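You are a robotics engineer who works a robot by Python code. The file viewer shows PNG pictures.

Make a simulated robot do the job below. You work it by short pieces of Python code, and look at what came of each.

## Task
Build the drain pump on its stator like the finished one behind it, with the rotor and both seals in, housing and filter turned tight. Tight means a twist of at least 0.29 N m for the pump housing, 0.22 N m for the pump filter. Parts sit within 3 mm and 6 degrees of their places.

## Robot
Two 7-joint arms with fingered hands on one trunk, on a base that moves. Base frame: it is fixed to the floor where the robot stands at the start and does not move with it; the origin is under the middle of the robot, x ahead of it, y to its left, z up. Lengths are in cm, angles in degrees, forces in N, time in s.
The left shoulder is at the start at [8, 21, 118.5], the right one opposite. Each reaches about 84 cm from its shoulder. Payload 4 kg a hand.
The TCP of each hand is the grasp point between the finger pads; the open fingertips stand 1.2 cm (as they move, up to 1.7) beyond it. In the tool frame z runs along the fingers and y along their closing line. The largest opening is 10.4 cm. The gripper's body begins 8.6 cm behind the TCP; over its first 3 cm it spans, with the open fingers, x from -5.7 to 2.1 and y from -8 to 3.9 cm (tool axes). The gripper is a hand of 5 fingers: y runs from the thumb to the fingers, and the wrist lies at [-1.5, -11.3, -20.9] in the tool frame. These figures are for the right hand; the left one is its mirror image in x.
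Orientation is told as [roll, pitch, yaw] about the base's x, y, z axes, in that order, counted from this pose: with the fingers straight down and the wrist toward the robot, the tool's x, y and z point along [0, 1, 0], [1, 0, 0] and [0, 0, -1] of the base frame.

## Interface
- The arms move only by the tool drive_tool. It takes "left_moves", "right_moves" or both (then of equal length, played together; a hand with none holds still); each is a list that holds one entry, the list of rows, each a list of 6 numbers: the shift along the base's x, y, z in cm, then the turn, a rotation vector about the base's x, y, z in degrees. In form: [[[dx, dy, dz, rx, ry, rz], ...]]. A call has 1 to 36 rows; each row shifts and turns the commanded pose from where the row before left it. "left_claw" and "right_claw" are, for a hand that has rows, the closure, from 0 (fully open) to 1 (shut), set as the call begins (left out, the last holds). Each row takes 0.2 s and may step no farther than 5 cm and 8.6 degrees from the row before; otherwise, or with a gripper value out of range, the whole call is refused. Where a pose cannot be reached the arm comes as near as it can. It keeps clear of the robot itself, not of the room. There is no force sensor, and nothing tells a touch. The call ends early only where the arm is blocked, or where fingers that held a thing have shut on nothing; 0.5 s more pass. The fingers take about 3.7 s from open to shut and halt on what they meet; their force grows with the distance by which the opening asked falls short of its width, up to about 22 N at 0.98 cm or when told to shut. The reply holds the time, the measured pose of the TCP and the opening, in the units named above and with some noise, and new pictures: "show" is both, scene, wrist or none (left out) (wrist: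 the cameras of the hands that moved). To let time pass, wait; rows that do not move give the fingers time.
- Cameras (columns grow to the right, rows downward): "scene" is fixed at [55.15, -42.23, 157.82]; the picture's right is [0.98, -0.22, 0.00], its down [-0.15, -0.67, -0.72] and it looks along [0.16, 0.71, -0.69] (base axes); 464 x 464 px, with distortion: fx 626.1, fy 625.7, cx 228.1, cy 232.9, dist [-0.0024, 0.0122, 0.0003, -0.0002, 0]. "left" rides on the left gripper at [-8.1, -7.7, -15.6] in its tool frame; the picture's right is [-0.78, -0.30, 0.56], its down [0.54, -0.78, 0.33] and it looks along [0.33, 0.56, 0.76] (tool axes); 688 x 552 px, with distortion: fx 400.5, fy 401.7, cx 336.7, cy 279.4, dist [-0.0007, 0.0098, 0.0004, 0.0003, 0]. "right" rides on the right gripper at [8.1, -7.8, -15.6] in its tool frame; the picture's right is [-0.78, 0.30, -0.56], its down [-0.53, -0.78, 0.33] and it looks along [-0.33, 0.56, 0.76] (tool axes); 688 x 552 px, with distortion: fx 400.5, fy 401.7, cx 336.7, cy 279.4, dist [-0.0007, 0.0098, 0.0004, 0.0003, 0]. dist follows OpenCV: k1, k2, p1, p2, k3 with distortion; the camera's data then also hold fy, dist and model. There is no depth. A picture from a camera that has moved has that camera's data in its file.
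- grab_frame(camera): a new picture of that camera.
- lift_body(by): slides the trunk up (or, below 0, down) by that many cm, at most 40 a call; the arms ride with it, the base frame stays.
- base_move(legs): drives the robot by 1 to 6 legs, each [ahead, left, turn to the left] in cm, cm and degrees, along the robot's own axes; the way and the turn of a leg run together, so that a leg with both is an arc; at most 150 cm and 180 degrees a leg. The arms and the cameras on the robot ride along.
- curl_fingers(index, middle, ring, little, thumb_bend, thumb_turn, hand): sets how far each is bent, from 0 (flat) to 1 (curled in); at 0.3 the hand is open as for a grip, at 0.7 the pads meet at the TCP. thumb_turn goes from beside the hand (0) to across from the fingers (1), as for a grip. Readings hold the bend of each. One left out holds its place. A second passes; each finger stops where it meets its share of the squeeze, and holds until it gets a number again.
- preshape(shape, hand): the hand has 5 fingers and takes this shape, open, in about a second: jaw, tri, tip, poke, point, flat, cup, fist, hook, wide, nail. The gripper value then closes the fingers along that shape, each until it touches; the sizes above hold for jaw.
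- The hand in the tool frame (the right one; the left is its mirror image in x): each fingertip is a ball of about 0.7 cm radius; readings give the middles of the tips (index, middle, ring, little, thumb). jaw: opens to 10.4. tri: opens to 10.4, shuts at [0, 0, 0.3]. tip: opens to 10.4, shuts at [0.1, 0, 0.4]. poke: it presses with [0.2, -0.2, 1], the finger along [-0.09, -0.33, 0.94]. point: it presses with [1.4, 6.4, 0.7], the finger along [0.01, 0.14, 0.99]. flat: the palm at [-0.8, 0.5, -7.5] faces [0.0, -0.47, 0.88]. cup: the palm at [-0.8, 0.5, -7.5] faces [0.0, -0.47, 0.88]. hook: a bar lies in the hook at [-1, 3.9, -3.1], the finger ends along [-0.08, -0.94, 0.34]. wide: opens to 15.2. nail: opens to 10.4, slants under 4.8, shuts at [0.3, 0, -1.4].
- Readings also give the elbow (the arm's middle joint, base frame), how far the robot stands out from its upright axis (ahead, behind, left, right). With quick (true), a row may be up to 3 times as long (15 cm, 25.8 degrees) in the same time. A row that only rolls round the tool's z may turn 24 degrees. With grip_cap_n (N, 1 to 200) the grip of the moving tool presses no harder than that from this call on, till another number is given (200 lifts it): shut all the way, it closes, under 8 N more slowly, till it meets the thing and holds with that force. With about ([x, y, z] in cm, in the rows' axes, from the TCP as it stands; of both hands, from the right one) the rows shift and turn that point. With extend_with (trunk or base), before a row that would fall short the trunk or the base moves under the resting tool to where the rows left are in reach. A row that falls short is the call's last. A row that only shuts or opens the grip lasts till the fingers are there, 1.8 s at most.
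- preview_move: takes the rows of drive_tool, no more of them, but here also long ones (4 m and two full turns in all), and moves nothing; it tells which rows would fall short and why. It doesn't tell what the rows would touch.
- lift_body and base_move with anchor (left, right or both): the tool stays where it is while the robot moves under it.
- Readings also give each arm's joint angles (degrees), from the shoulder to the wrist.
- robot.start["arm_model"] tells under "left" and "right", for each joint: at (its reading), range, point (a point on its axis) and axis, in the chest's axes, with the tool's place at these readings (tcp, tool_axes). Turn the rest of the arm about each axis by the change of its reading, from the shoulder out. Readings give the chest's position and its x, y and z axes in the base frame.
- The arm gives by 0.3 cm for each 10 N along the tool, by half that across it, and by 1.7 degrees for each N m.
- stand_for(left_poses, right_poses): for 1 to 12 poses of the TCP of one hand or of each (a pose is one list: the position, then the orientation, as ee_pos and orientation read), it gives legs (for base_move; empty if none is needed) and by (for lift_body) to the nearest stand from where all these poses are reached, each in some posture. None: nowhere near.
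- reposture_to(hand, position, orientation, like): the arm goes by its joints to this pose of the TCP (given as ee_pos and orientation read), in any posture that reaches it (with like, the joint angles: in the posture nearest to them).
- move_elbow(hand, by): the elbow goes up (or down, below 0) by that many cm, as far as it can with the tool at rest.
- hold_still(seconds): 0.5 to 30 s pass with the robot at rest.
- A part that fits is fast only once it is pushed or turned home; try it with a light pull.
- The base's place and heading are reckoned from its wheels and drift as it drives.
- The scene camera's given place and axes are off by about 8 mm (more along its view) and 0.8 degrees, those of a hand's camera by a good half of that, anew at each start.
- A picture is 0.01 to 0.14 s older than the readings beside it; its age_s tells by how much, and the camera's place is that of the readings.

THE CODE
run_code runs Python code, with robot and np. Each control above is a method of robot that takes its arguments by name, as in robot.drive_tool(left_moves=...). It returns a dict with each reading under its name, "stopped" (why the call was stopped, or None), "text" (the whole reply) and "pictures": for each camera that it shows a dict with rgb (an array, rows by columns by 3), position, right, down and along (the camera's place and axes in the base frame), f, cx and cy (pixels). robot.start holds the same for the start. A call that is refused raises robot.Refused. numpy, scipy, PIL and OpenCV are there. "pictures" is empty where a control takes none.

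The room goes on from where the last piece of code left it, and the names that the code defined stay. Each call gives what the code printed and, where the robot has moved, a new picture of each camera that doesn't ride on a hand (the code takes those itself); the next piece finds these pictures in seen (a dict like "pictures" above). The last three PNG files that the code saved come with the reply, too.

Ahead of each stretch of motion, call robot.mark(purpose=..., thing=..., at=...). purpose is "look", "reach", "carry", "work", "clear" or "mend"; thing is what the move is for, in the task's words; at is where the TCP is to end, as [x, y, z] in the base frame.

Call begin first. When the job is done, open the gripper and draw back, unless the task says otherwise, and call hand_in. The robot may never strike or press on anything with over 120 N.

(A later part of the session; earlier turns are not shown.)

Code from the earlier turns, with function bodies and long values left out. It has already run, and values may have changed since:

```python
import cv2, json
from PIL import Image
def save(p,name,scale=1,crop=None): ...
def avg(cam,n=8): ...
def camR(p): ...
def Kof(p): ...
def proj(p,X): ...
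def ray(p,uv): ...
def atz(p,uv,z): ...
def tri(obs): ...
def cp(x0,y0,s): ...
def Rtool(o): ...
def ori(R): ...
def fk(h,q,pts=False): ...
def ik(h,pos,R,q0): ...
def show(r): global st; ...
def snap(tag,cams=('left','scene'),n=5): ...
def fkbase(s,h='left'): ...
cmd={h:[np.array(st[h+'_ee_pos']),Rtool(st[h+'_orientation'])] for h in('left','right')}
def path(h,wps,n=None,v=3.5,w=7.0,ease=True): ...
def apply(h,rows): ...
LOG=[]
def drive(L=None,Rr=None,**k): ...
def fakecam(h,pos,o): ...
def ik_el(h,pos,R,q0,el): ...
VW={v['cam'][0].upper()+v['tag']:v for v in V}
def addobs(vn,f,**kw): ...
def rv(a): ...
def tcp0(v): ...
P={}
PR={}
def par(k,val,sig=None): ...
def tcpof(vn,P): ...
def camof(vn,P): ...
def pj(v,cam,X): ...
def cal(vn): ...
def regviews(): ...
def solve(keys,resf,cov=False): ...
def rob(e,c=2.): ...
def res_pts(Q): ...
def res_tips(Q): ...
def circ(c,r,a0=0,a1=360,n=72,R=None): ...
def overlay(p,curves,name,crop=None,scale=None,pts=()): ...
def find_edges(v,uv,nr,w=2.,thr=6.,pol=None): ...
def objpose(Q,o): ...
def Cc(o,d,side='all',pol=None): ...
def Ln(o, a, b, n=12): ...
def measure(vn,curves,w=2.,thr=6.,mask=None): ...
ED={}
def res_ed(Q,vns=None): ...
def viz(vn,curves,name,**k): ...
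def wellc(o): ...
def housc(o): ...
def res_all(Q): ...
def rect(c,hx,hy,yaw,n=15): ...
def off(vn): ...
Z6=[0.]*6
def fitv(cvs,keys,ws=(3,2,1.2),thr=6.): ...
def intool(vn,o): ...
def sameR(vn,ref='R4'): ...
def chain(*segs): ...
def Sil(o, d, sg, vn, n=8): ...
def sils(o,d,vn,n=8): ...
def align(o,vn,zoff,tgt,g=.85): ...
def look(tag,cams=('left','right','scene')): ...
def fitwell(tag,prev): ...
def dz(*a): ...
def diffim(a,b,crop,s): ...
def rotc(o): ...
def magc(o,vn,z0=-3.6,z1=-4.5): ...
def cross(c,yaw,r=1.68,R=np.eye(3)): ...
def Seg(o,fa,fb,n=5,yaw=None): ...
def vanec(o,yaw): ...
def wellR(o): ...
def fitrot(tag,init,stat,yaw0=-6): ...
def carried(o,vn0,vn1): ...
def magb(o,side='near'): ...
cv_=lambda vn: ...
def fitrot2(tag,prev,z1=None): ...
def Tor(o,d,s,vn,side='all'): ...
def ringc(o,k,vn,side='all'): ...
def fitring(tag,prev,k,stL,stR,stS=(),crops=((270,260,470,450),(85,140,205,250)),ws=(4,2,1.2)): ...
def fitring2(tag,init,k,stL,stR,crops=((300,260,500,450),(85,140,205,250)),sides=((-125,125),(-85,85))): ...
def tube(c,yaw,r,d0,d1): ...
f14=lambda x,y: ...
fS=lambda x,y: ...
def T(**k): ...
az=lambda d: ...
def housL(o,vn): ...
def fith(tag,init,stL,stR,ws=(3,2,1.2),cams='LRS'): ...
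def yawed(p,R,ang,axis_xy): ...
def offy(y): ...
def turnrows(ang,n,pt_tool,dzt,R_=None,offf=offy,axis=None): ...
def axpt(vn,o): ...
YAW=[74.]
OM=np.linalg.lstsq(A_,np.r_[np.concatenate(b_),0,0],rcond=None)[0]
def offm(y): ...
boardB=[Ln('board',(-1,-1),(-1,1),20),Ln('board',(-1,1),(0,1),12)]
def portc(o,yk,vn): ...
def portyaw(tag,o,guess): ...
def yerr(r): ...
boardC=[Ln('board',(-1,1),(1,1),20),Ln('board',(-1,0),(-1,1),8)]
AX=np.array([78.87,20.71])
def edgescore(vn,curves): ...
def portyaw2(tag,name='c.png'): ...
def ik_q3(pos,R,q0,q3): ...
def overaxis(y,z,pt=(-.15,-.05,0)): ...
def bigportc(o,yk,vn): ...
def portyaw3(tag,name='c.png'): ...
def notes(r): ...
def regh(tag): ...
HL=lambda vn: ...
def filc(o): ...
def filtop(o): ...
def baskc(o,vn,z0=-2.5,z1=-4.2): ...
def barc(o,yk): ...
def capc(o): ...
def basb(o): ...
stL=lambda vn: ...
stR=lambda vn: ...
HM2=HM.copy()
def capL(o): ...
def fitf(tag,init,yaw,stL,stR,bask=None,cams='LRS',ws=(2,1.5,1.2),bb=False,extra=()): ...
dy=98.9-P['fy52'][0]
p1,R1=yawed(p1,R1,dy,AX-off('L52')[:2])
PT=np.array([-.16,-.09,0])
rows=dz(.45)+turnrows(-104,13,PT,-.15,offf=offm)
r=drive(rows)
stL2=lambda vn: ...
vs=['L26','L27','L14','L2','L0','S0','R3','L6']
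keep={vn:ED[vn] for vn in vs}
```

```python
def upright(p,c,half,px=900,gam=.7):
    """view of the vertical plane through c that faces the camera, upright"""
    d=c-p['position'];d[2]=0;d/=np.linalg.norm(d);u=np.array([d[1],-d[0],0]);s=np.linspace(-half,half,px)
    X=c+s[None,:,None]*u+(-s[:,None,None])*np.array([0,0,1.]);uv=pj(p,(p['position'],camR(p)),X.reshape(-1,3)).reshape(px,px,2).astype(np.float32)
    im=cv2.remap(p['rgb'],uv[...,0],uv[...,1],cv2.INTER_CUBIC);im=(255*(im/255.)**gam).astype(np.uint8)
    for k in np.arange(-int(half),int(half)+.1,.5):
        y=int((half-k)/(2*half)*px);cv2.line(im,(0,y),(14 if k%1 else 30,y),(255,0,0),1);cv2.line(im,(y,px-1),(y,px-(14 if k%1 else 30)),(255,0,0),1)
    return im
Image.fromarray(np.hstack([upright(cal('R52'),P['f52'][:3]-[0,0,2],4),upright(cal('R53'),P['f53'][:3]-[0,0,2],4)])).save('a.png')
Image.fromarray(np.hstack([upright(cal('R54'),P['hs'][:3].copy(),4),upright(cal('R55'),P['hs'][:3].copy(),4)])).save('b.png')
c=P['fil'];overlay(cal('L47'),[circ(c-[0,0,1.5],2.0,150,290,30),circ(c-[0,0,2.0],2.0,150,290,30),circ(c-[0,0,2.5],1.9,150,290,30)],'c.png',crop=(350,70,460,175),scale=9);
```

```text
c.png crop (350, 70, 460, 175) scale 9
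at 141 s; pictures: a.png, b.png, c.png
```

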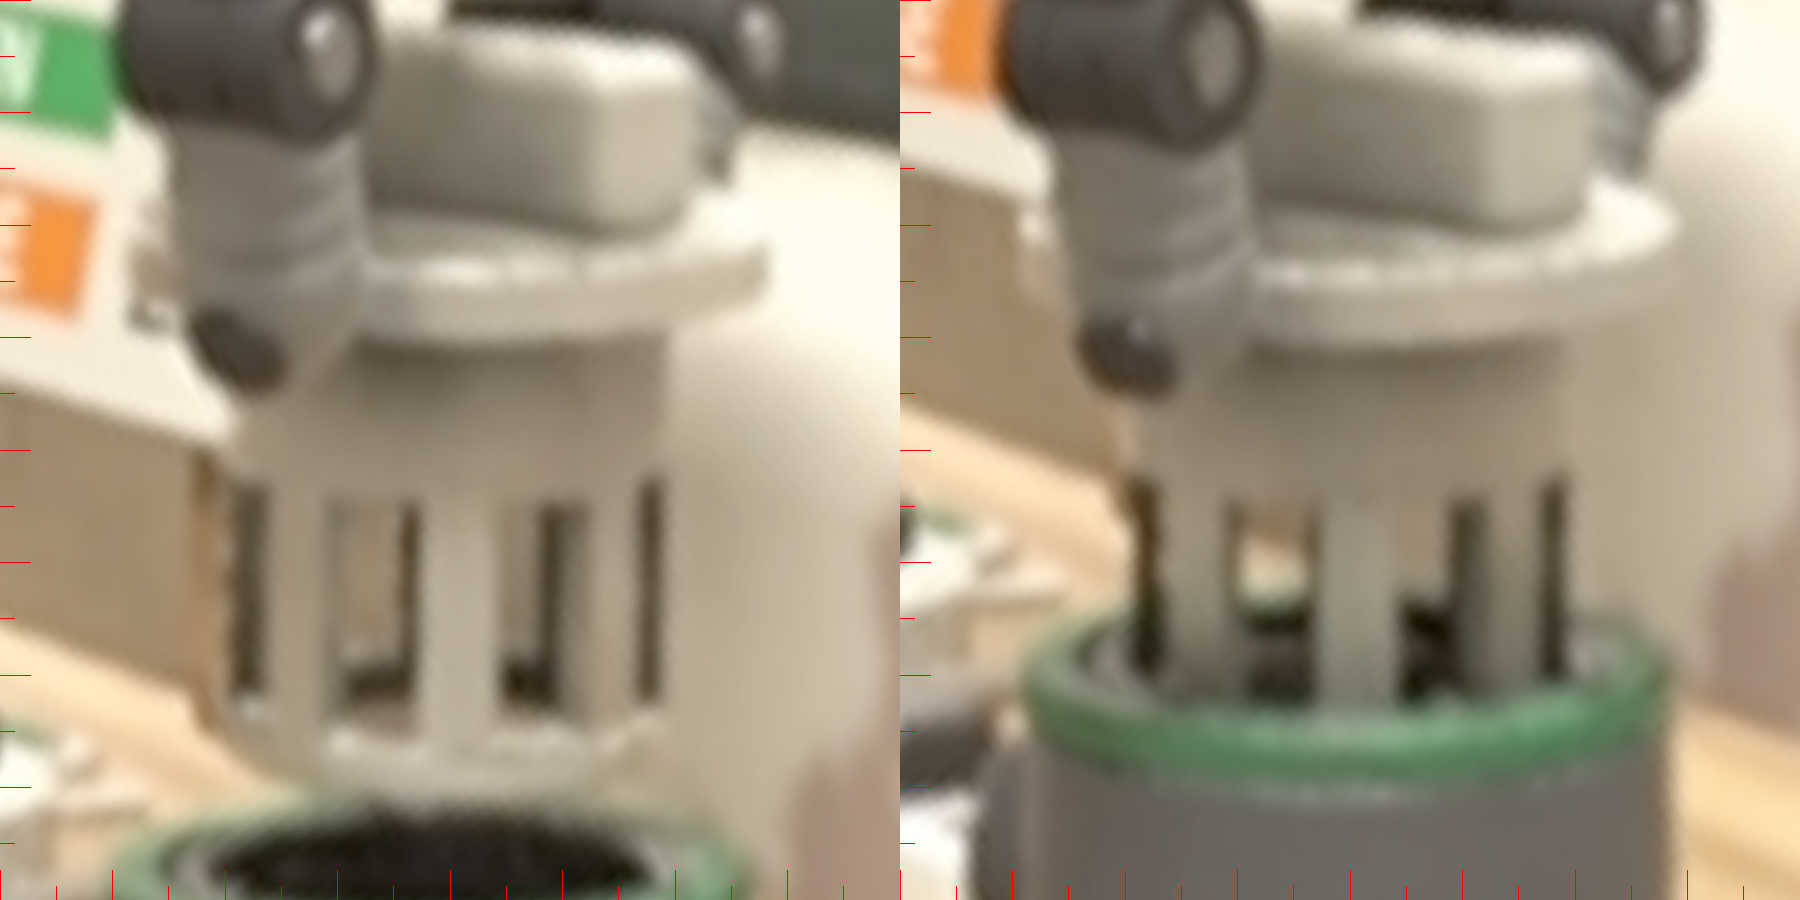

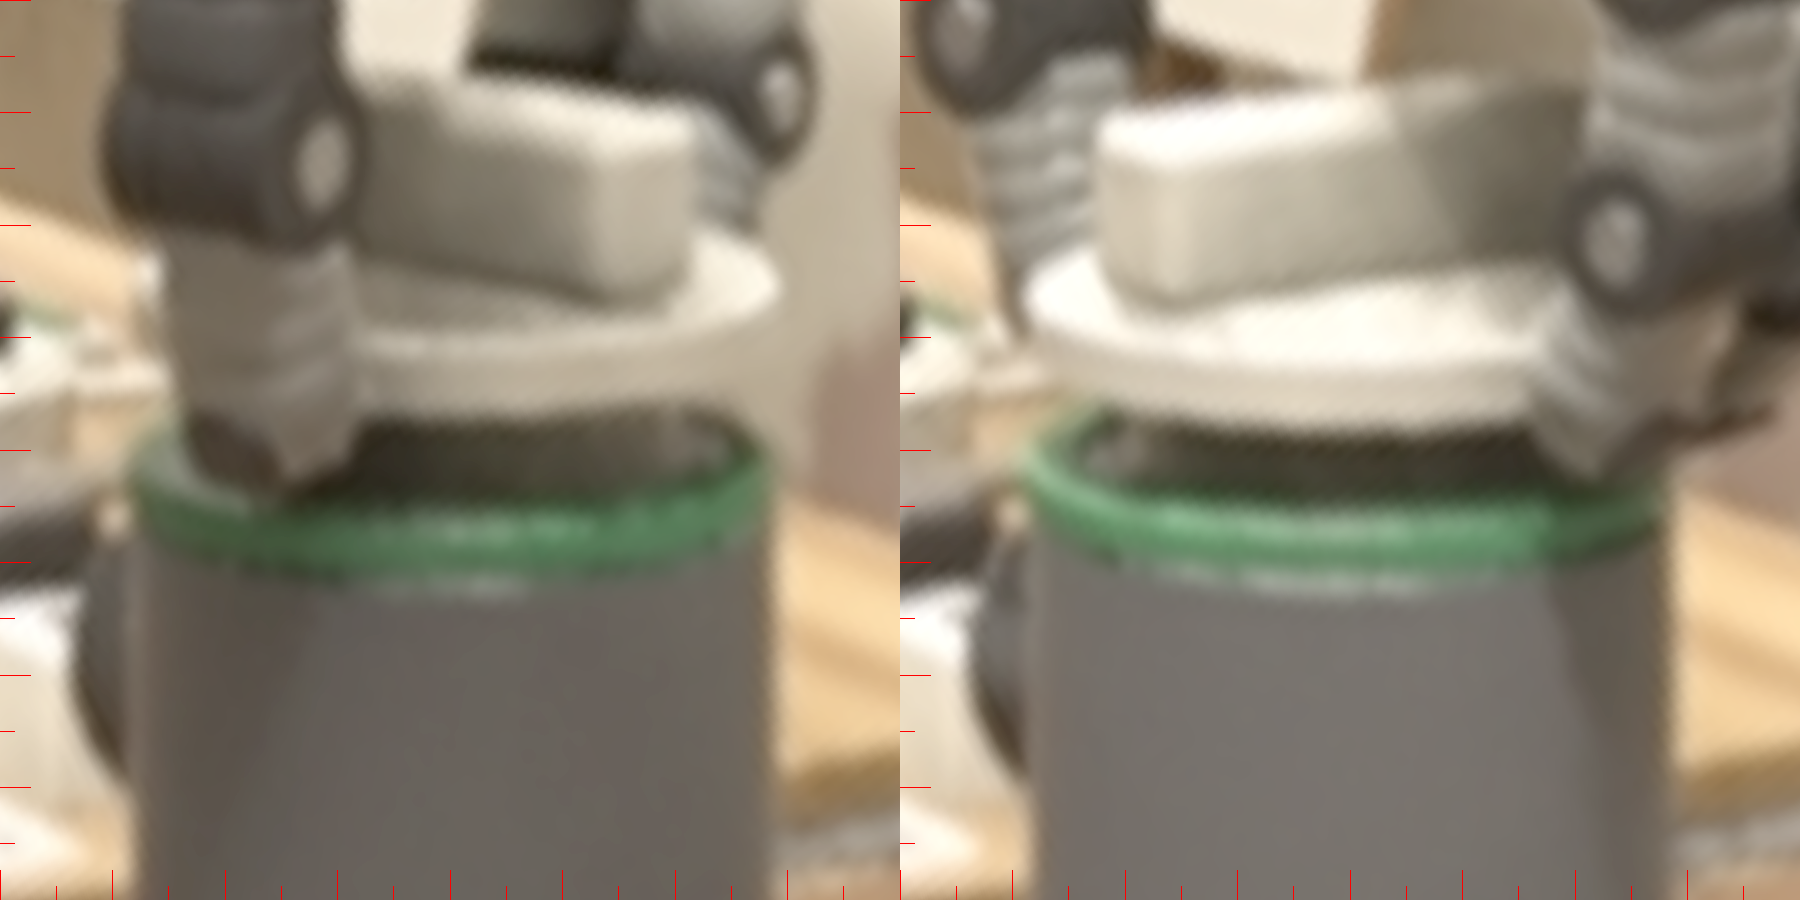

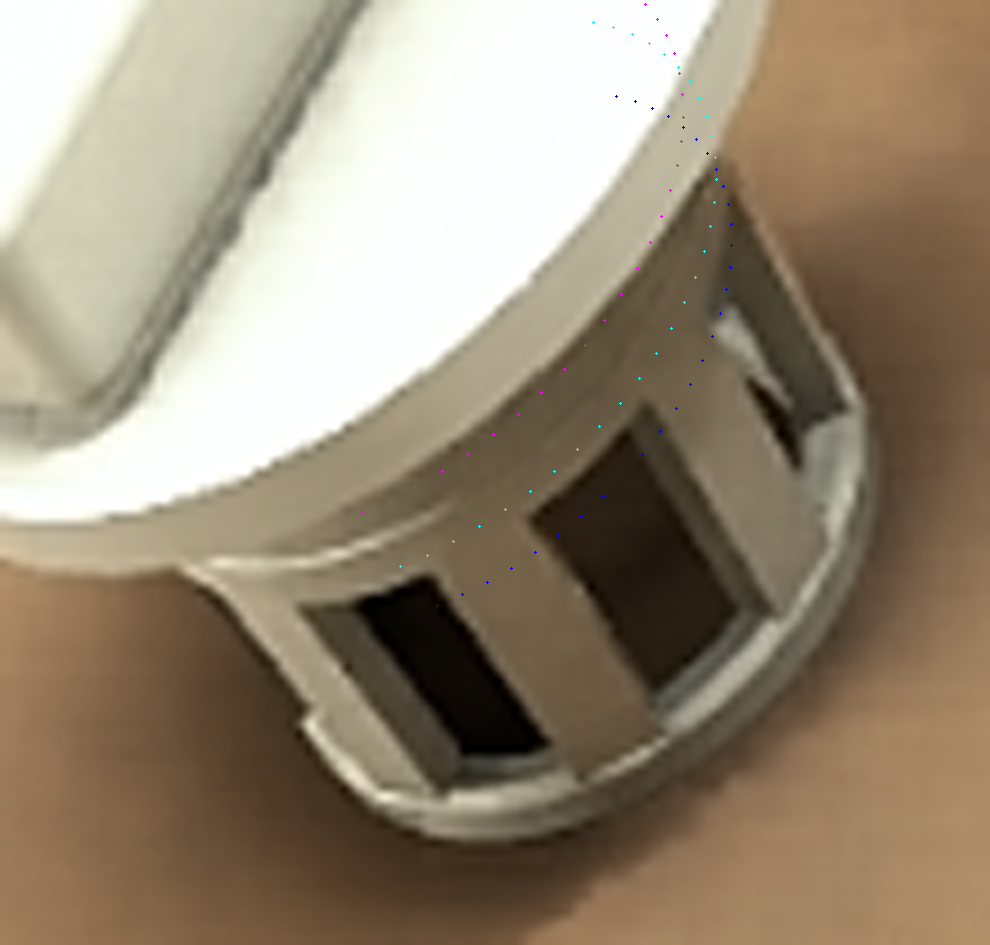

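```python
PT=np.array([-.2,-.15,0])
r=drive(turnrows(-96,12,PT,0,offf=offm));notes(r);YAW[0]-=96;print(yerr(r))
v56=look('56')
stL3=lambda vn:boardC+housL('hs',vn)[2:]
def prereg(tag,curves):
    vn='L'+tag;PR['v_'+vn]=(np.zeros(6),np.array([.2]*3+[.1]*3));VW[vn]['mask']=HM2
    P['v_'+vn][:2]=(VW[vn]['st']['cmd'][0]+offm(YAW[0])-tcp0(VW[vn])[0])[:2]
    fitv({vn:curves},[],ws=(4,2,1.2),thr=4)
prereg('56',stL3('L56'))
fitf('56',carried('f55','L55','L56'),P['fy55'][0]-96,stL3('L56'),stR('R56'),ws=(4,3,2,1.2))
Image.fromarray(np.hstack([upright(cal(v_),P['hs'][:3].copy(),4,600) for v_ in('R54','R55','R56')])).save('b.png')
```

```text
t 143.5 stopped None | L [78.8, 20.48, 97.51] [-0.8, 0.4, -172.0] w 4.82 q [16.5, 82.9, -100.5, 34.6, 110.4, -111.4, -152.1]
   cmd [78.64 20.45 97.3 ] [  -0.45    0.28 -172.32] meas-cmd [0.16 0.03 0.21] fk-cmd [-0.11 -0.16  0.39] 
   tips [[-0.89, 2.96, 0.43], [0.94, 2.85, 0.46], [2.58, -0.53, -6.47], [3.77, -0.57, -7.16], [0.07, -3.56, 0.29]] [0.52, 0.53, 1.0, 1.0, 0.51, 1.0]
["left joints allow a turn about the tool's z of: [20.0, -130.0]"]
0.3209622300028059
v_L56 [-0.03 -0.05  0.17 -0.03 -0.04 -0.02] +- [0.03 0.03 0.12 0.09 0.1  0.08]
{'L56': 0.36}
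pred [78.83 20.6  97.58 -0.79 -0.47] -98.07391992125328
f56 [78.75 20.59 97.43  0.   -2.05] +- [0.02 0.02 0.02 0.48 0.35]
fy56 [-99.57] +- [0.41]
v_L56 [-0.05 -0.06  0.1  -0.03 -0.07 -0.02] +- [0.02 0.02 0.07 0.08 0.09 0.08]
v_R56 [ 0.01 -0.02 -0.02  0.03  0.04 -0.01] +- [0.03 0.03 0.02 0.04 0.04 0.03]
{'L56': 0.32, 'R56': 0.3, 'S56': 0.39}
intool [-0.22 -0.14  0.18] off [ 0.01 -0.1   0.31] cap rel housing [-0.13 -0.13  1.45] bottom [ 0.04 -0.13 -3.15] bar-hand 72.48518533416427
a.png crop (280, 270, 470, 440) scale 5
b.png crop (110, 70, 240, 200) scale 7
c.png crop (255, 155, 350, 260) scale 9
at 144 s; pictures: scene, a.png, c.png, b.png
```

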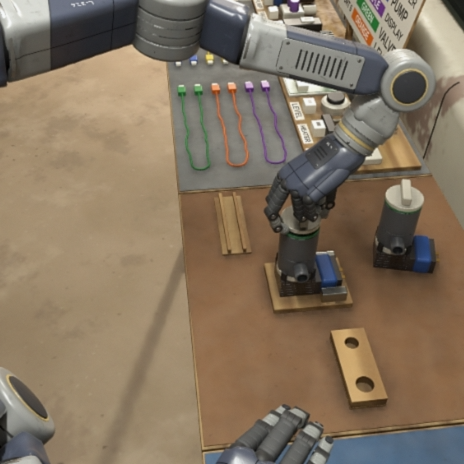

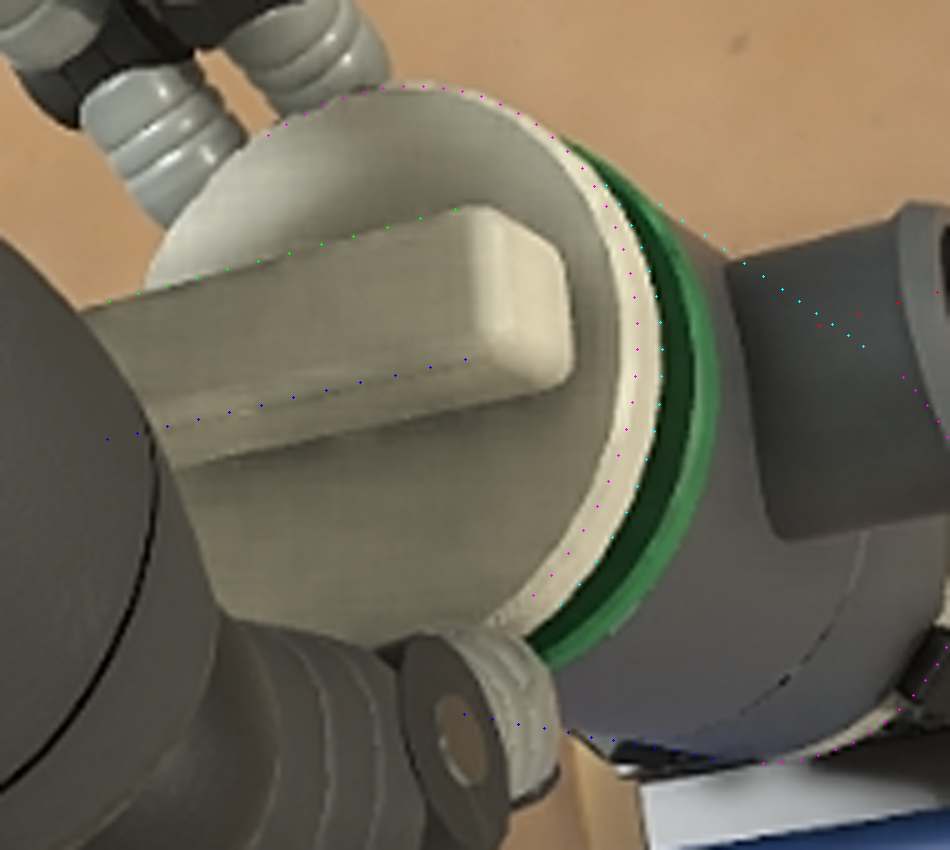

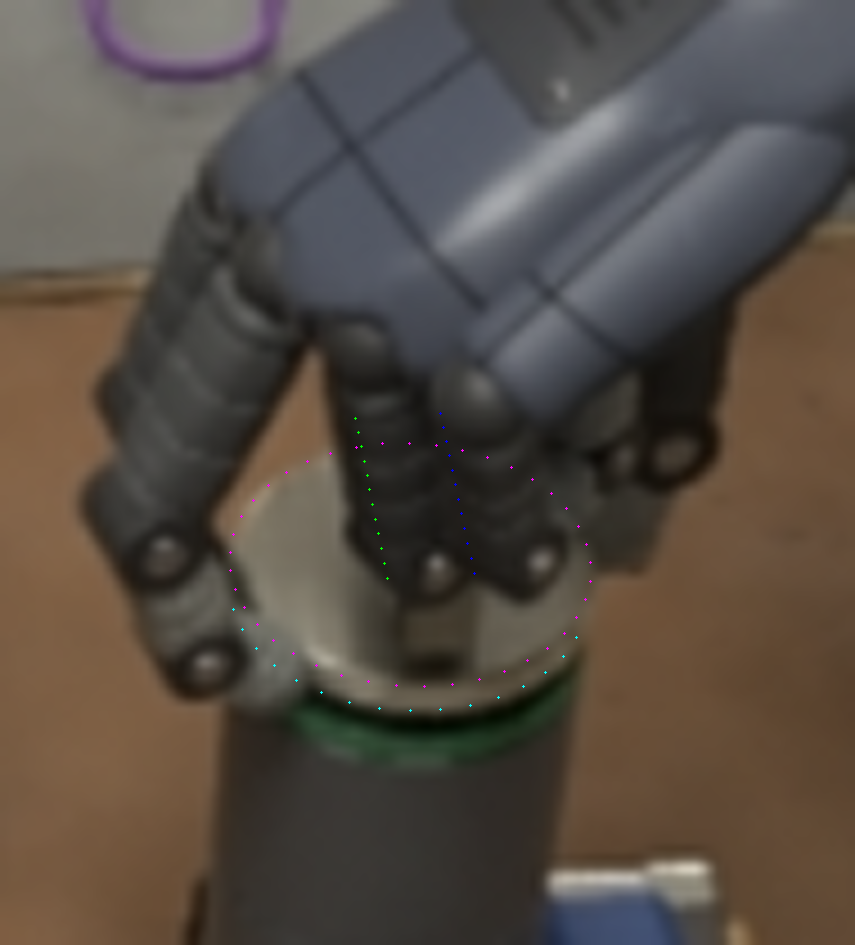

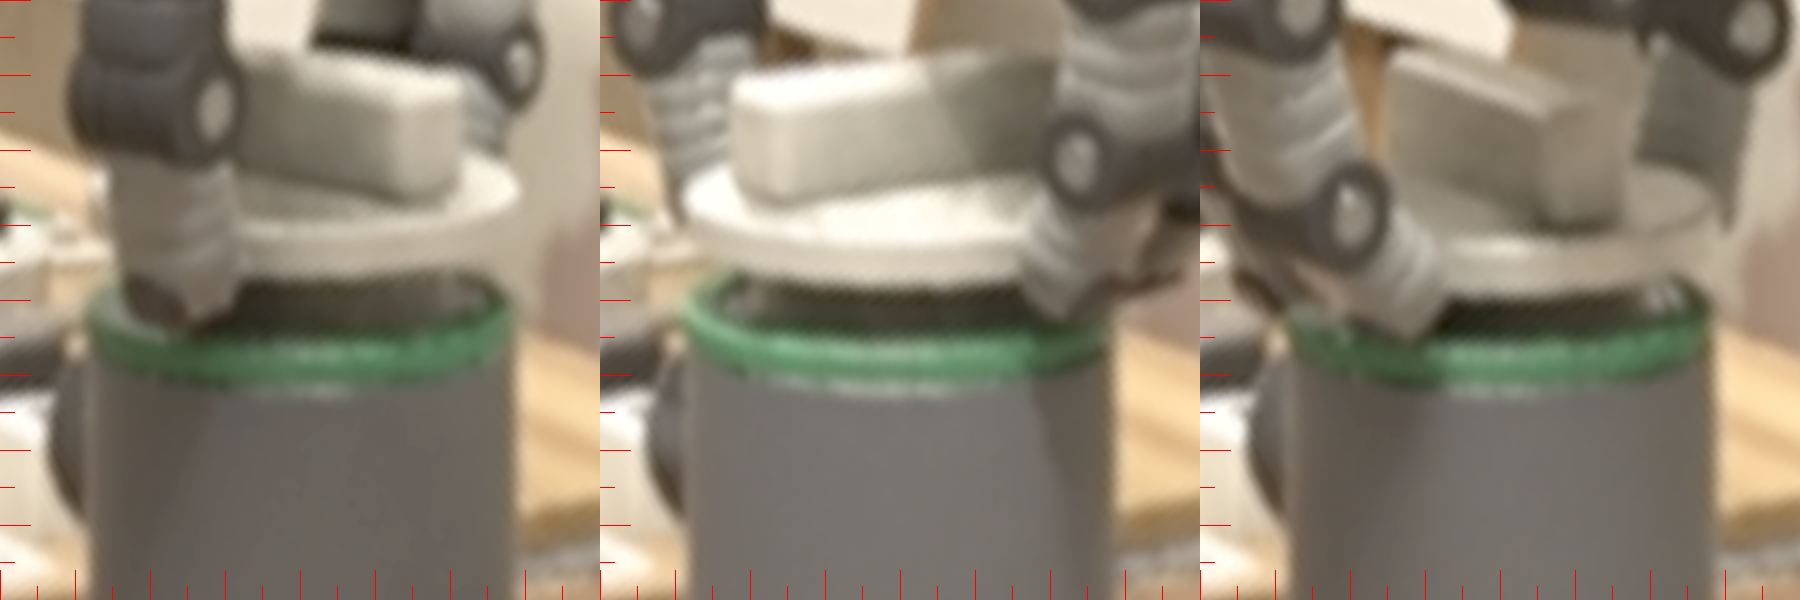

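```python
robot.mark(purpose='work',thing='pump filter: wind the wrist back for the next stroke',at=[78.9,20.9,97.4])
c0=cmd['left'][0].copy()
rows=[Z6]+chain(([(np.r_[AX+[0,.05],97.6],[0,0,-168])],dict(n=1,ease=False)))+[[0,0,0,0,0,a] for a in [10]+[15]*16+[8]]
r=drive(rows,left_claw=.27);notes(r);YAW[0]=90.;print(yerr(r))
v57=look('57')
def capz(tag,z0):
    out=[]
    for cam in 'RS':
        vn=cam+tag;sv=ED.get(vn,[]);par('cz',np.r_[P['hs'][:2],z0],[1e-3,1e-3,1])
        if cam=='R' and not sv:
            for w in(2,1.2):ED[vn]=measure(vn,stR(vn),w,4);solve(['v_'+vn],lambda Q:res_ed(Q,[vn]))
            sv=ED[vn]
        c=[Cc('cz',lambda Q:(Q['fd'][0],-Q['fd'][1]),(-10,35),np.array([1,1,1.])/3)]
        best=None
        for sg in(1,-1):
            c[0]['pol']=sg*np.ones(3)/3;P['cz'][2]=z0
            t=c[0]['ts'](vn);cam_=camof(vn,P);uv=pj(VW[vn],cam_,c[0]['fn'](P,t));tg=pj(VW[vn],cam_,c[0]['fn'](P,t+1e-3))-uv;nr=np.c_[-tg[:,1],tg[:,0]]
            up=pj(VW[vn],cam_,c[0]['fn'](P,t)+[0,0,.1])-uv
            if np.sign((nr*up).sum())!=sg:continue
            for w in(3,1.5):ED[vn]=measure(vn,c,w,4);solve(['cz'],lambda Q:res_ed(Q,[vn]))
            out.append(round(P['cz'][2]-P['hs'][2],3))
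        ED[vn]=sv
    return out
for t,z in(('54',97.5),('55',97.4),('56',97.3),('57',97.3)):print(t,capz(t,z))
Image.fromarray(np.hstack([upright(cal(v_),P['hs'][:3].copy(),4,600) for v_ in('R54','R56','R57')])).save('b.png');save(v57['left'],'a.png',4,(260,240,540,480))
```

```text
t 148.9 stopped None | L [78.82, 20.7, 97.67] [-0.3, 0.0, 89.9] w 7.81 q [23.0, 79.7, -96.8, 75.4, 58.9, -110.4, 141.4]
   cmd [78.87 20.76 97.6 ] [ 0.  0. 90.] meas-cmd [-0.05 -0.06  0.07] fk-cmd [-0.2  -0.35  0.36] 
   tips [[-0.81, 4.46, 0.41], [1.0, 4.53, 0.39], [2.46, -0.72, -5.52], [3.6, -0.76, -6.24], [0.05, -4.6, 0.3]] [0.41, 0.4, 0.95, 0.96, 0.4, 0.99]
["left joints allow a turn about the tool's z of: [110.0, -40.0]"]
-0.09999999999990905
54 [np.float64(1.511), np.float64(1.463)]
55 [np.float64(1.403), np.float64(1.391)]
56 [np.float64(1.286), np.float64(1.234)]
57 [np.float64(1.292), np.float64(1.258)]
at 149 s; pictures: scene, b.png, a.png
```

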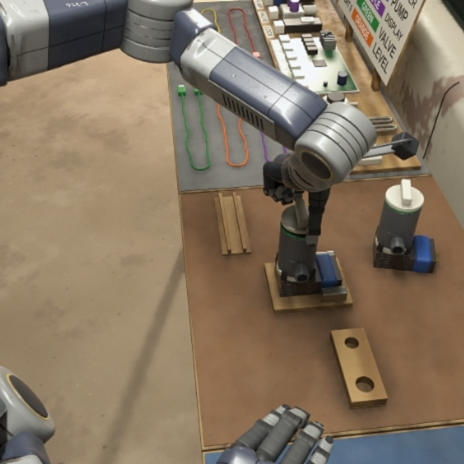

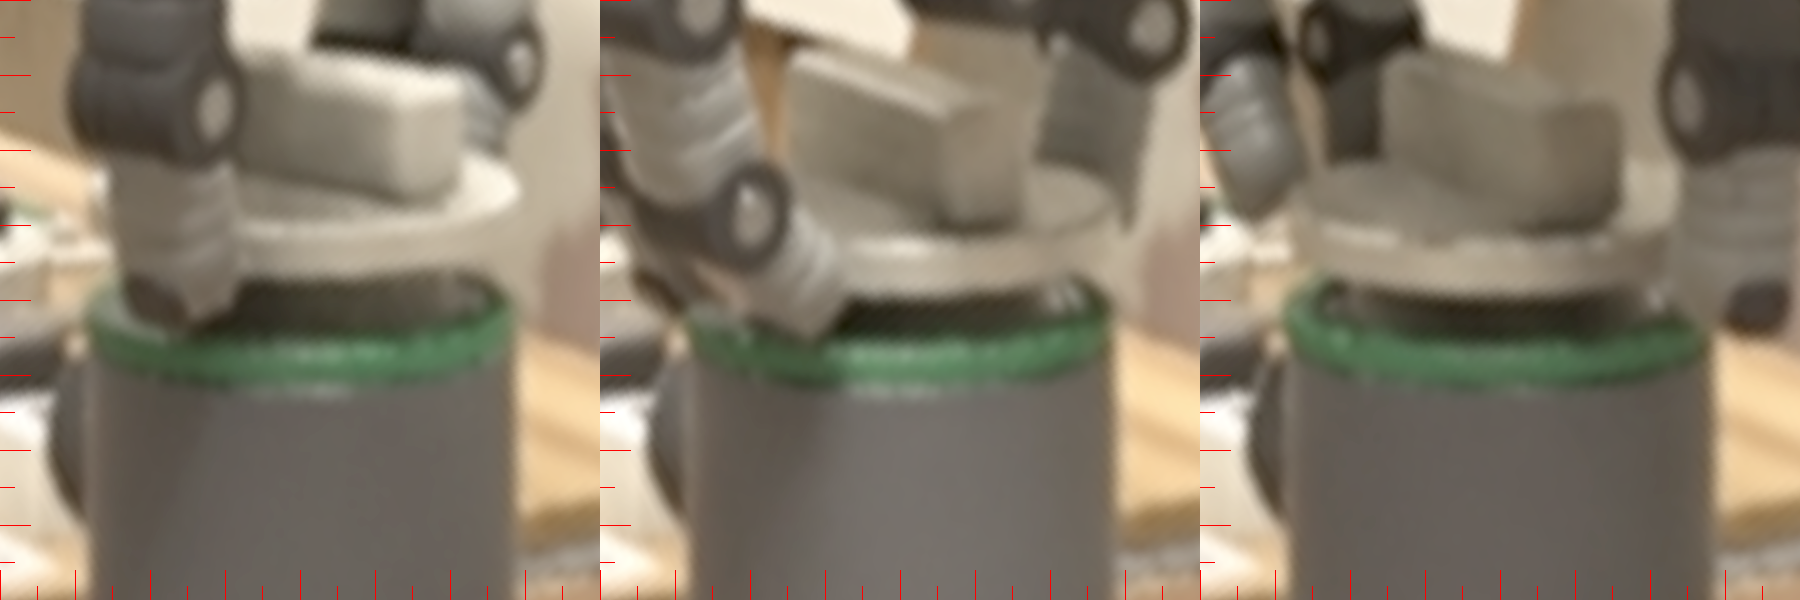

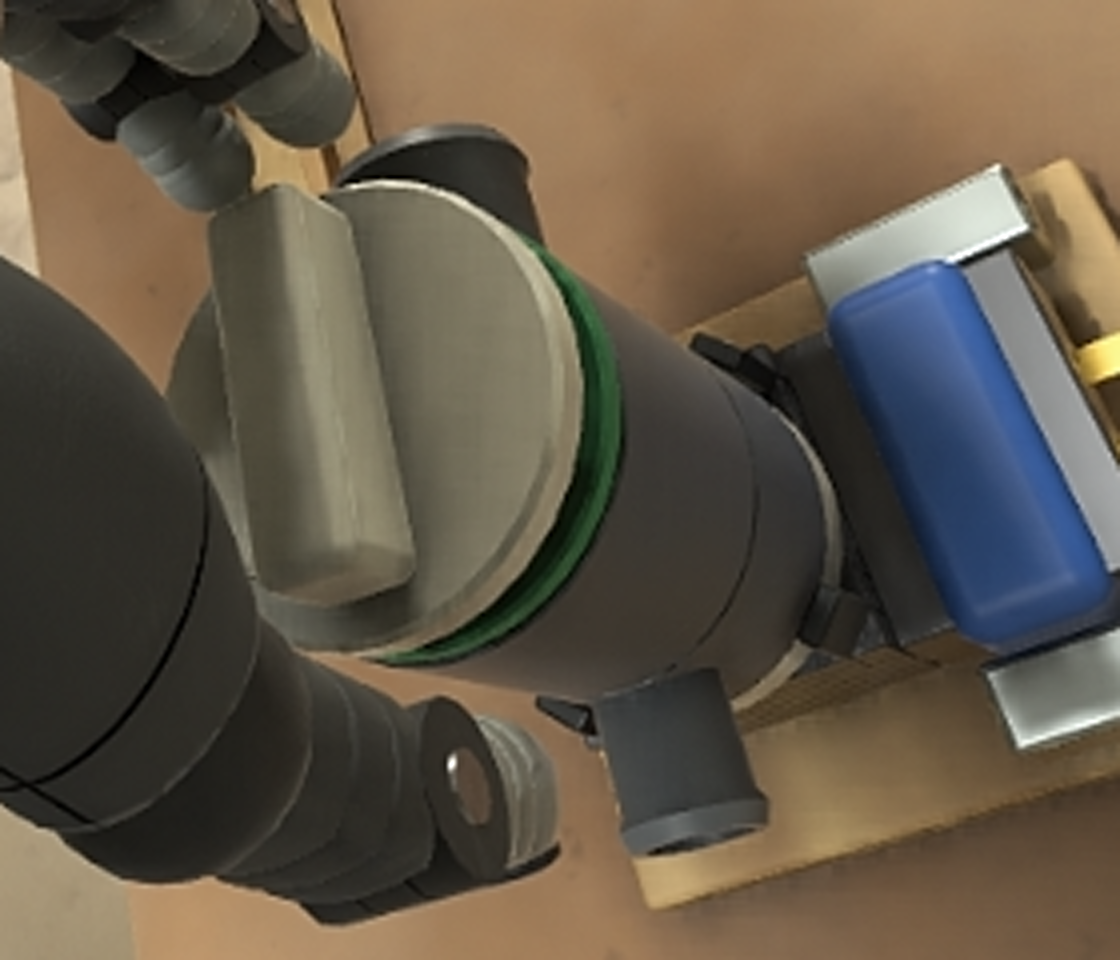

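```python
import inspect
for r in LOG[-8:]:
    print(r.get('time'), r['left_ee_pos'], r['left_orientation'], r.get('left_opening'), r['left_fingertips'], r['cmd'][0], ori(r['cmd'][1]))
print(LOG[-1].keys())
print(OM, offm(90), offm(0), offm(-90), offm(-170))
v=look('58')
print(type(v), v.keys() if hasattr(v,'keys') else None)
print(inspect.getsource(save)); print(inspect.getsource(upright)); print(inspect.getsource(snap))
```

```text
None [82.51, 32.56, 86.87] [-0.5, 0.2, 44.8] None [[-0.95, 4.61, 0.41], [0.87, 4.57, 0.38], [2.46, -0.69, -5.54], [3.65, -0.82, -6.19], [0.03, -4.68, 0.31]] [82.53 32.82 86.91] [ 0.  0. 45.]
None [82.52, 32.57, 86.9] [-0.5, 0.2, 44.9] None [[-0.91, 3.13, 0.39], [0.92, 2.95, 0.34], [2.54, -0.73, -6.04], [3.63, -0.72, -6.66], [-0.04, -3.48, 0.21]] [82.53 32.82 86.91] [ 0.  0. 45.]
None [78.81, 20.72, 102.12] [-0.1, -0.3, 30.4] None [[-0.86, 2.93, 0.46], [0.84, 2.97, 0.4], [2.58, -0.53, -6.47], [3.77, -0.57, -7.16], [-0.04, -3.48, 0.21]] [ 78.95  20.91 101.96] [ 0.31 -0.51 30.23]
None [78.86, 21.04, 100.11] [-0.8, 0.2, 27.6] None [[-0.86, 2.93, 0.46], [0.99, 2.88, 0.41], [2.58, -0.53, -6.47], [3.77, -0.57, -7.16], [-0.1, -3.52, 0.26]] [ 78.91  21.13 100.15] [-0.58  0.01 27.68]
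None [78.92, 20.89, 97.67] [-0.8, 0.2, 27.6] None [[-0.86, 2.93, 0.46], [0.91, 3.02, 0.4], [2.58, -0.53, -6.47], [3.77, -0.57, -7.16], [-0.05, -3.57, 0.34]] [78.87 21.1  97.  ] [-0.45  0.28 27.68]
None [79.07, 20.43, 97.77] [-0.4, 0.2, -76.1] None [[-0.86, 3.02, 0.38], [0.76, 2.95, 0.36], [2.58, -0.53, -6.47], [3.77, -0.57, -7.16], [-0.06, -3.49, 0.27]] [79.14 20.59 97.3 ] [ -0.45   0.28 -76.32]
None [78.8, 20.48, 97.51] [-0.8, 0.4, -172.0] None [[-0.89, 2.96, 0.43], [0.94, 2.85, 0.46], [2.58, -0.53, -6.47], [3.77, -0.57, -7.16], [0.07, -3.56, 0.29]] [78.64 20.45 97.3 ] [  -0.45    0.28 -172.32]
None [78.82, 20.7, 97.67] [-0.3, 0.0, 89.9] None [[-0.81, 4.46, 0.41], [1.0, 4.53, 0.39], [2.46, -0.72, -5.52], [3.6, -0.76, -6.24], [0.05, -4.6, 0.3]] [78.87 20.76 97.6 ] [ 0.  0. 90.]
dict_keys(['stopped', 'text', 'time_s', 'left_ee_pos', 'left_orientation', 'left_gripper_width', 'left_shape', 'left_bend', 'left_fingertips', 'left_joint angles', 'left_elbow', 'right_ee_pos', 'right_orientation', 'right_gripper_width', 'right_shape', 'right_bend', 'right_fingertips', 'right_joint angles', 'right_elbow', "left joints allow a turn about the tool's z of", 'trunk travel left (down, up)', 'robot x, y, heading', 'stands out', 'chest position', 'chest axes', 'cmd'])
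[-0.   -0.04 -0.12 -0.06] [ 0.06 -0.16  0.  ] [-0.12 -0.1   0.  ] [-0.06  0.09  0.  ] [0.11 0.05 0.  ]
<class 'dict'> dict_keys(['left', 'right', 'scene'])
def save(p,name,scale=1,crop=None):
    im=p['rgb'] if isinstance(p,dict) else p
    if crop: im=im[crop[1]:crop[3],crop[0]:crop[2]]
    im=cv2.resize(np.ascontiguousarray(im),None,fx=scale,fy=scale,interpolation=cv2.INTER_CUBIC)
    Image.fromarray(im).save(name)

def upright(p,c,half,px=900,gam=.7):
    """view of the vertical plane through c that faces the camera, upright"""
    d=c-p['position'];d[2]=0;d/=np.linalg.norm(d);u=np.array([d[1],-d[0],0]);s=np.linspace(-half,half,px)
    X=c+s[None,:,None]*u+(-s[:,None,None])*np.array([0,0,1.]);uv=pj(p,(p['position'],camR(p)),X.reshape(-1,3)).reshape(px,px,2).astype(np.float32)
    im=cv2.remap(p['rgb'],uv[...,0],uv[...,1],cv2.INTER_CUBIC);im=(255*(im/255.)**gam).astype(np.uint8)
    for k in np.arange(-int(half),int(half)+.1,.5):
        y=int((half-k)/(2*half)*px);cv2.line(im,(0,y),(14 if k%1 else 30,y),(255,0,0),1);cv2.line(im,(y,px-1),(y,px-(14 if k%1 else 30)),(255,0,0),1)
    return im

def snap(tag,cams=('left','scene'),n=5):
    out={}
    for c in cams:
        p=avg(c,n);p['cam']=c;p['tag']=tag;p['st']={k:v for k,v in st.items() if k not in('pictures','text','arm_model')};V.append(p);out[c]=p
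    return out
at 149 s; pictures: none, as the robot has not moved
```

```python
save(v['left'],'a.png',1.5);save(v['scene'],'b.png',2)
Image.fromarray(upright(cal('R58'),P['hs'][:3].copy(),5,800)).save('c.png')
print(capz('58',97.27))
print(LOG[-1]['text'])
```

```text
[np.float64(1.291), np.float64(1.257)]
time_s: 148.9
left_ee_pos: [78.82, 20.7, 97.67]
left_orientation: [-0.3, 0.0, 89.9]
left_gripper_width: 7.81
left_shape: tri
left_bend: [0.41, 0.4, 0.95, 0.96, 0.4, 0.99]
left_fingertips: [[-0.81, 4.46, 0.41], [1.0, 4.53, 0.39], [2.46, -0.72, -5.52], [3.6, -0.76, -6.24], [0.05, -4.6, 0.3]]
left_joint angles: [23.0, 79.7, -96.8, 75.4, 58.9, -110.4, 141.4]
left_elbow: [61.3, 34.06, 123.15]
right_ee_pos: [62.82, -17.21, 102.1]
right_orientation: [0.1, -40.0, 44.7]
right_gripper_width: 10.38
right_shape: jaw
right_bend: [0.3, 0.3, 0.3, 0.3, 0.3, 0.97]
right_fingertips: [[0.64, 5.73, 0.24], [-1.11, 5.94, 0.41], [-2.83, 5.95, -0.04], [-4.32, 5.68, -1.89], [-0.01, -5.83, 0.23]]
right_joint angles: [-70.1, 26.3, 130.6, 121.9, 61.7, -115.3, -81.2]
right_elbow: [38.13, -6.77, 101.88]
left joints allow a turn about the tool's z of: [110.0, -40.0]
trunk travel left (down, up): [-65.9, 18.1]
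robot x, y, heading: [26.54, -0.17, -0.2]
stands out: [55.7, 27.0, 41.0, 39.6]
chest position: [26.86, -0.03, 128.42]
chest axes: [[1.0, -0.0015, -0.0023], [0.0015, 1.0, -0.0004], [0.0023, 0.0004, 1.0]]
at 149 s; pictures: a.png, b.png, c.png
```

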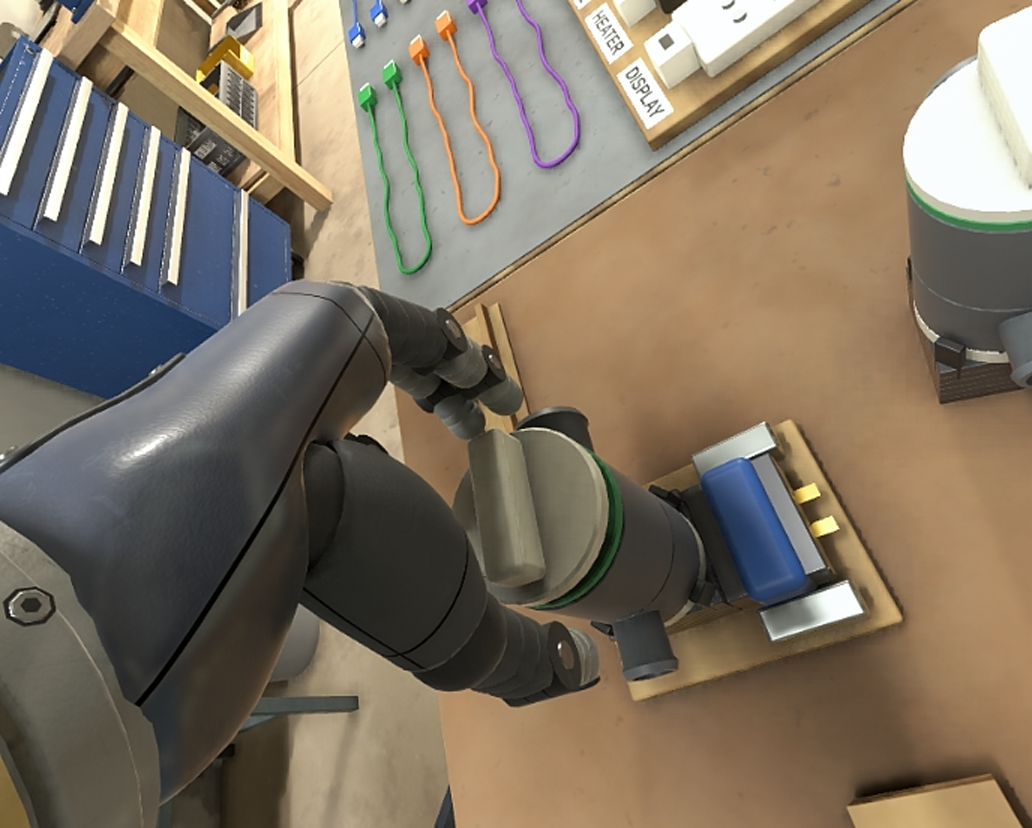

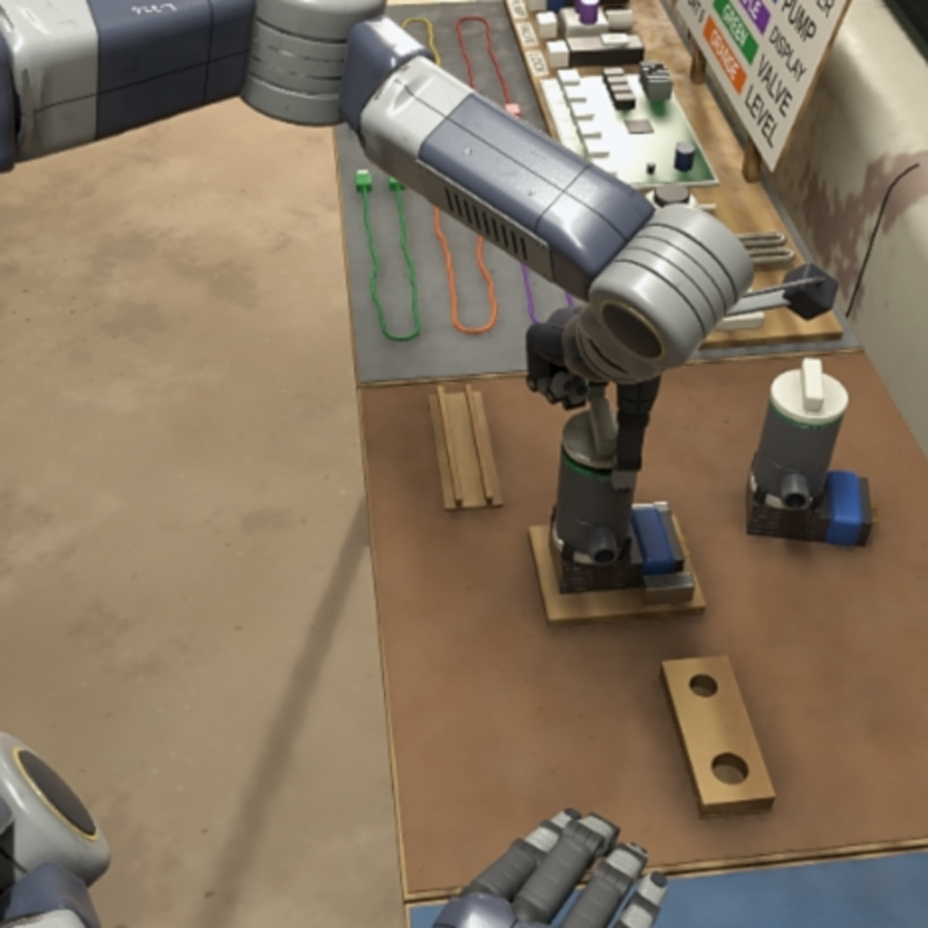

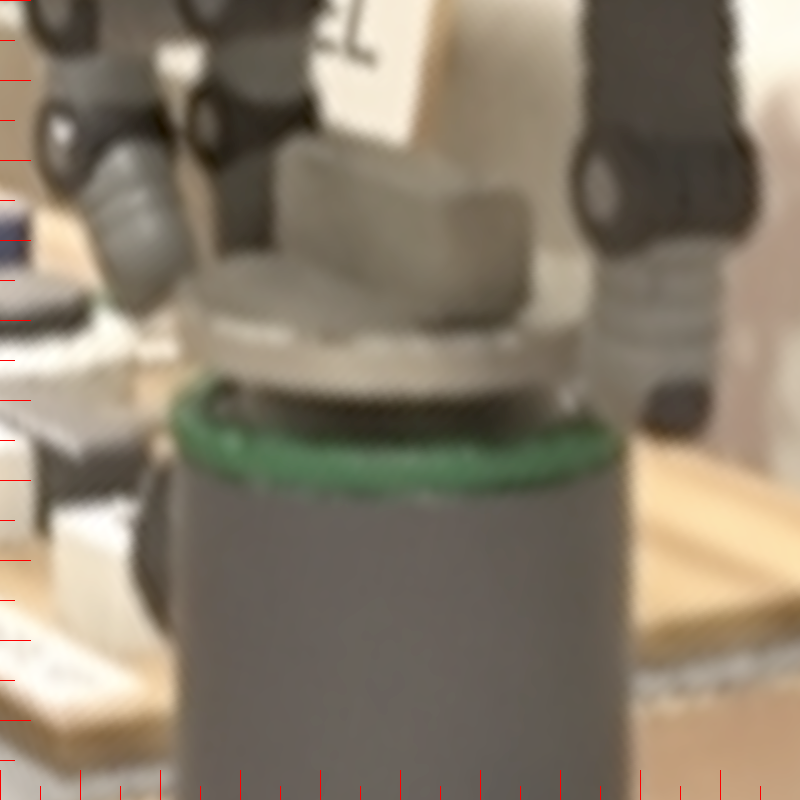

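```python
PT=np.array([-.15,-.13,0])
def gpose(yaw,z,PT_=None):
    PT_=PT if PT_ is None else PT_
    p=np.r_[AX,0]-Rtool([0,0,yaw])@PT_-offm(yaw);p[2]=z;return p
g=gpose(90,97.42);print(g)
robot.mark(purpose='work',thing='pump filter',at=[float(x) for x in gpose(-170,97.13)])
rows=path('left',[(g,[0,0,90])],n=1,ease=False)+[Z6]*6
r=drive(rows,left_claw=1,grip_cap_n=14);notes(r);print(yerr(r))
v=look('59');save(v['left'],'a.png',2,(230,180,520,520))
Image.fromarray(upright(cal('R59'),P['hs'][:3].copy(),5,800)).save('c.png')
print(capz('59',97.27))
```

```text
[78.66 21.   97.42]
t 150.8 stopped None | L [78.61, 20.85, 97.45] [-0.3, 0.1, 89.9] w 5.09 q [23.4, 81.0, -99.0, 76.0, 61.1, -108.9, 142.4]
   cmd [78.66 21.   97.42] [ 0.  0. 90.] meas-cmd [-0.05 -0.15  0.03] fk-cmd [-0.33 -0.37  0.1 ] 
   tips [[-0.87, 3.01, 0.41], [0.88, 2.95, 0.45], [2.52, -0.73, -5.72], [3.65, -0.75, -6.43], [-0.02, -3.67, 0.33]] [0.51, 0.53, 0.96, 0.97, 0.49, 1.0]
["left joints allow a turn about the tool's z of: [110.0, -40.0]"]
-0.09999999999990905
[np.float64(1.293), np.float64(1.251)]
at 151 s; pictures: scene, a.png, c.png
```

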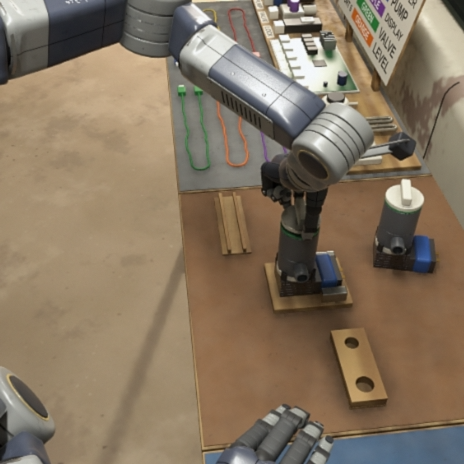

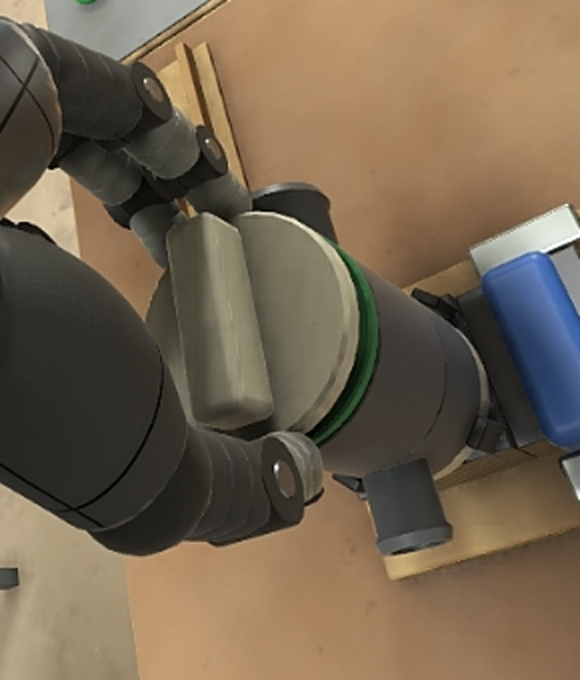

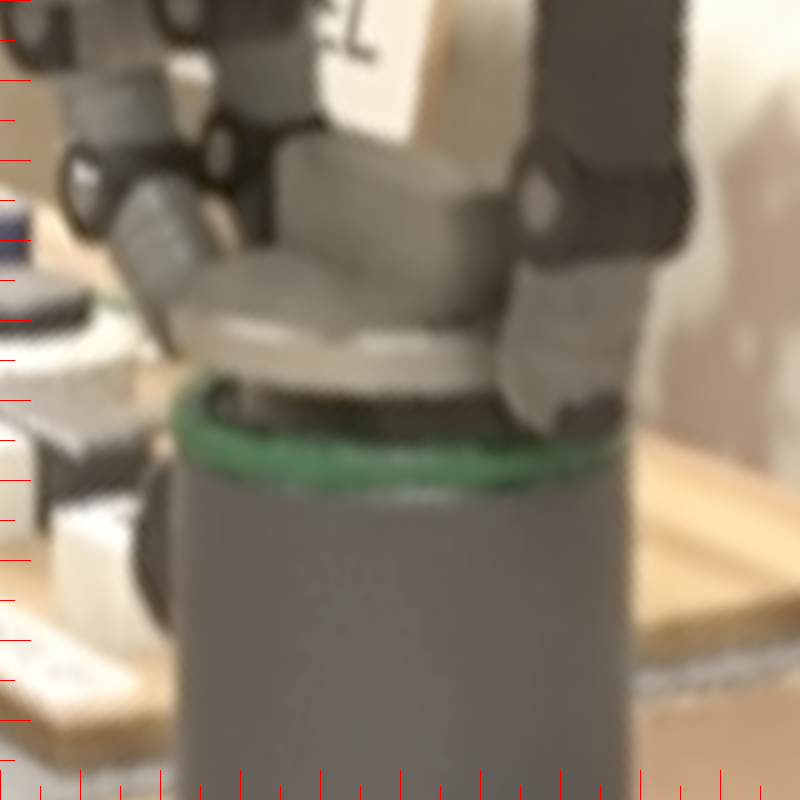

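```python
for k in range(2):
    r=drive(turnrows(-130,16,PT,-.143,offf=offm));YAW[0]-=130;notes(r);print('yerr',yerr(r))
    if r['stopped'] or abs(yerr(r))>.7:break
v=look('60');save(v['left'],'a.png',2,(230,180,520,520))
Image.fromarray(upright(cal('R60'),P['hs'][:3].copy(),5,800)).save('c.png')
print(capz('60',97.0),YAW)
```

```text
t 154.6 stopped None | L [79.26, 20.71, 97.48] [-0.5, 0.2, -39.9] w 4.81 q [54.3, 94.8, -116.0, 91.4, 101.9, -27.3, -10.0]
   cmd [79.2  20.74 97.28] [  0.   0. -40.] meas-cmd [ 0.06 -0.03  0.2 ] fk-cmd [-0.15 -0.13  0.46] 
   tips [[-0.85, 2.99, 0.4], [0.71, 2.86, 0.38], [2.47, -0.44, -6.52], [3.7, -0.57, -7.08], [-0.15, -3.58, 0.36]] [0.52, 0.53, 1.0, 1.0, 0.49, 0.99]
["left joints allow a turn about the tool's z of: [150.0, 0.0]"]
yerr 0.09999999999985221
t 158.1 stopped None | L [78.57, 20.37, 97.29] [-0.2, 0.0, -169.7] w 4.75 q [16.9, 83.1, -102.9, 34.3, 113.9, -109.8, -151.0]
   cmd [78.66 20.49 97.13] [   0.    0. -170.] meas-cmd [-0.09 -0.12  0.16] fk-cmd [-0.17 -0.31  0.22] 
   tips [[-0.85, 2.99, 0.4], [0.71, 2.86, 0.38], [2.47, -0.44, -6.52], [3.7, -0.57, -7.08], [-0.15, -3.58, 0.36]] [0.52, 0.53, 1.0, 1.0, 0.53, 0.99]
["left joints allow a turn about the tool's z of: [20.0, -130.0]"]
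yerr 0.29999999999969873
[np.float64(1.009), np.float64(0.997)] [-170.0]
at 158 s; pictures: scene, a.png, c.png
```

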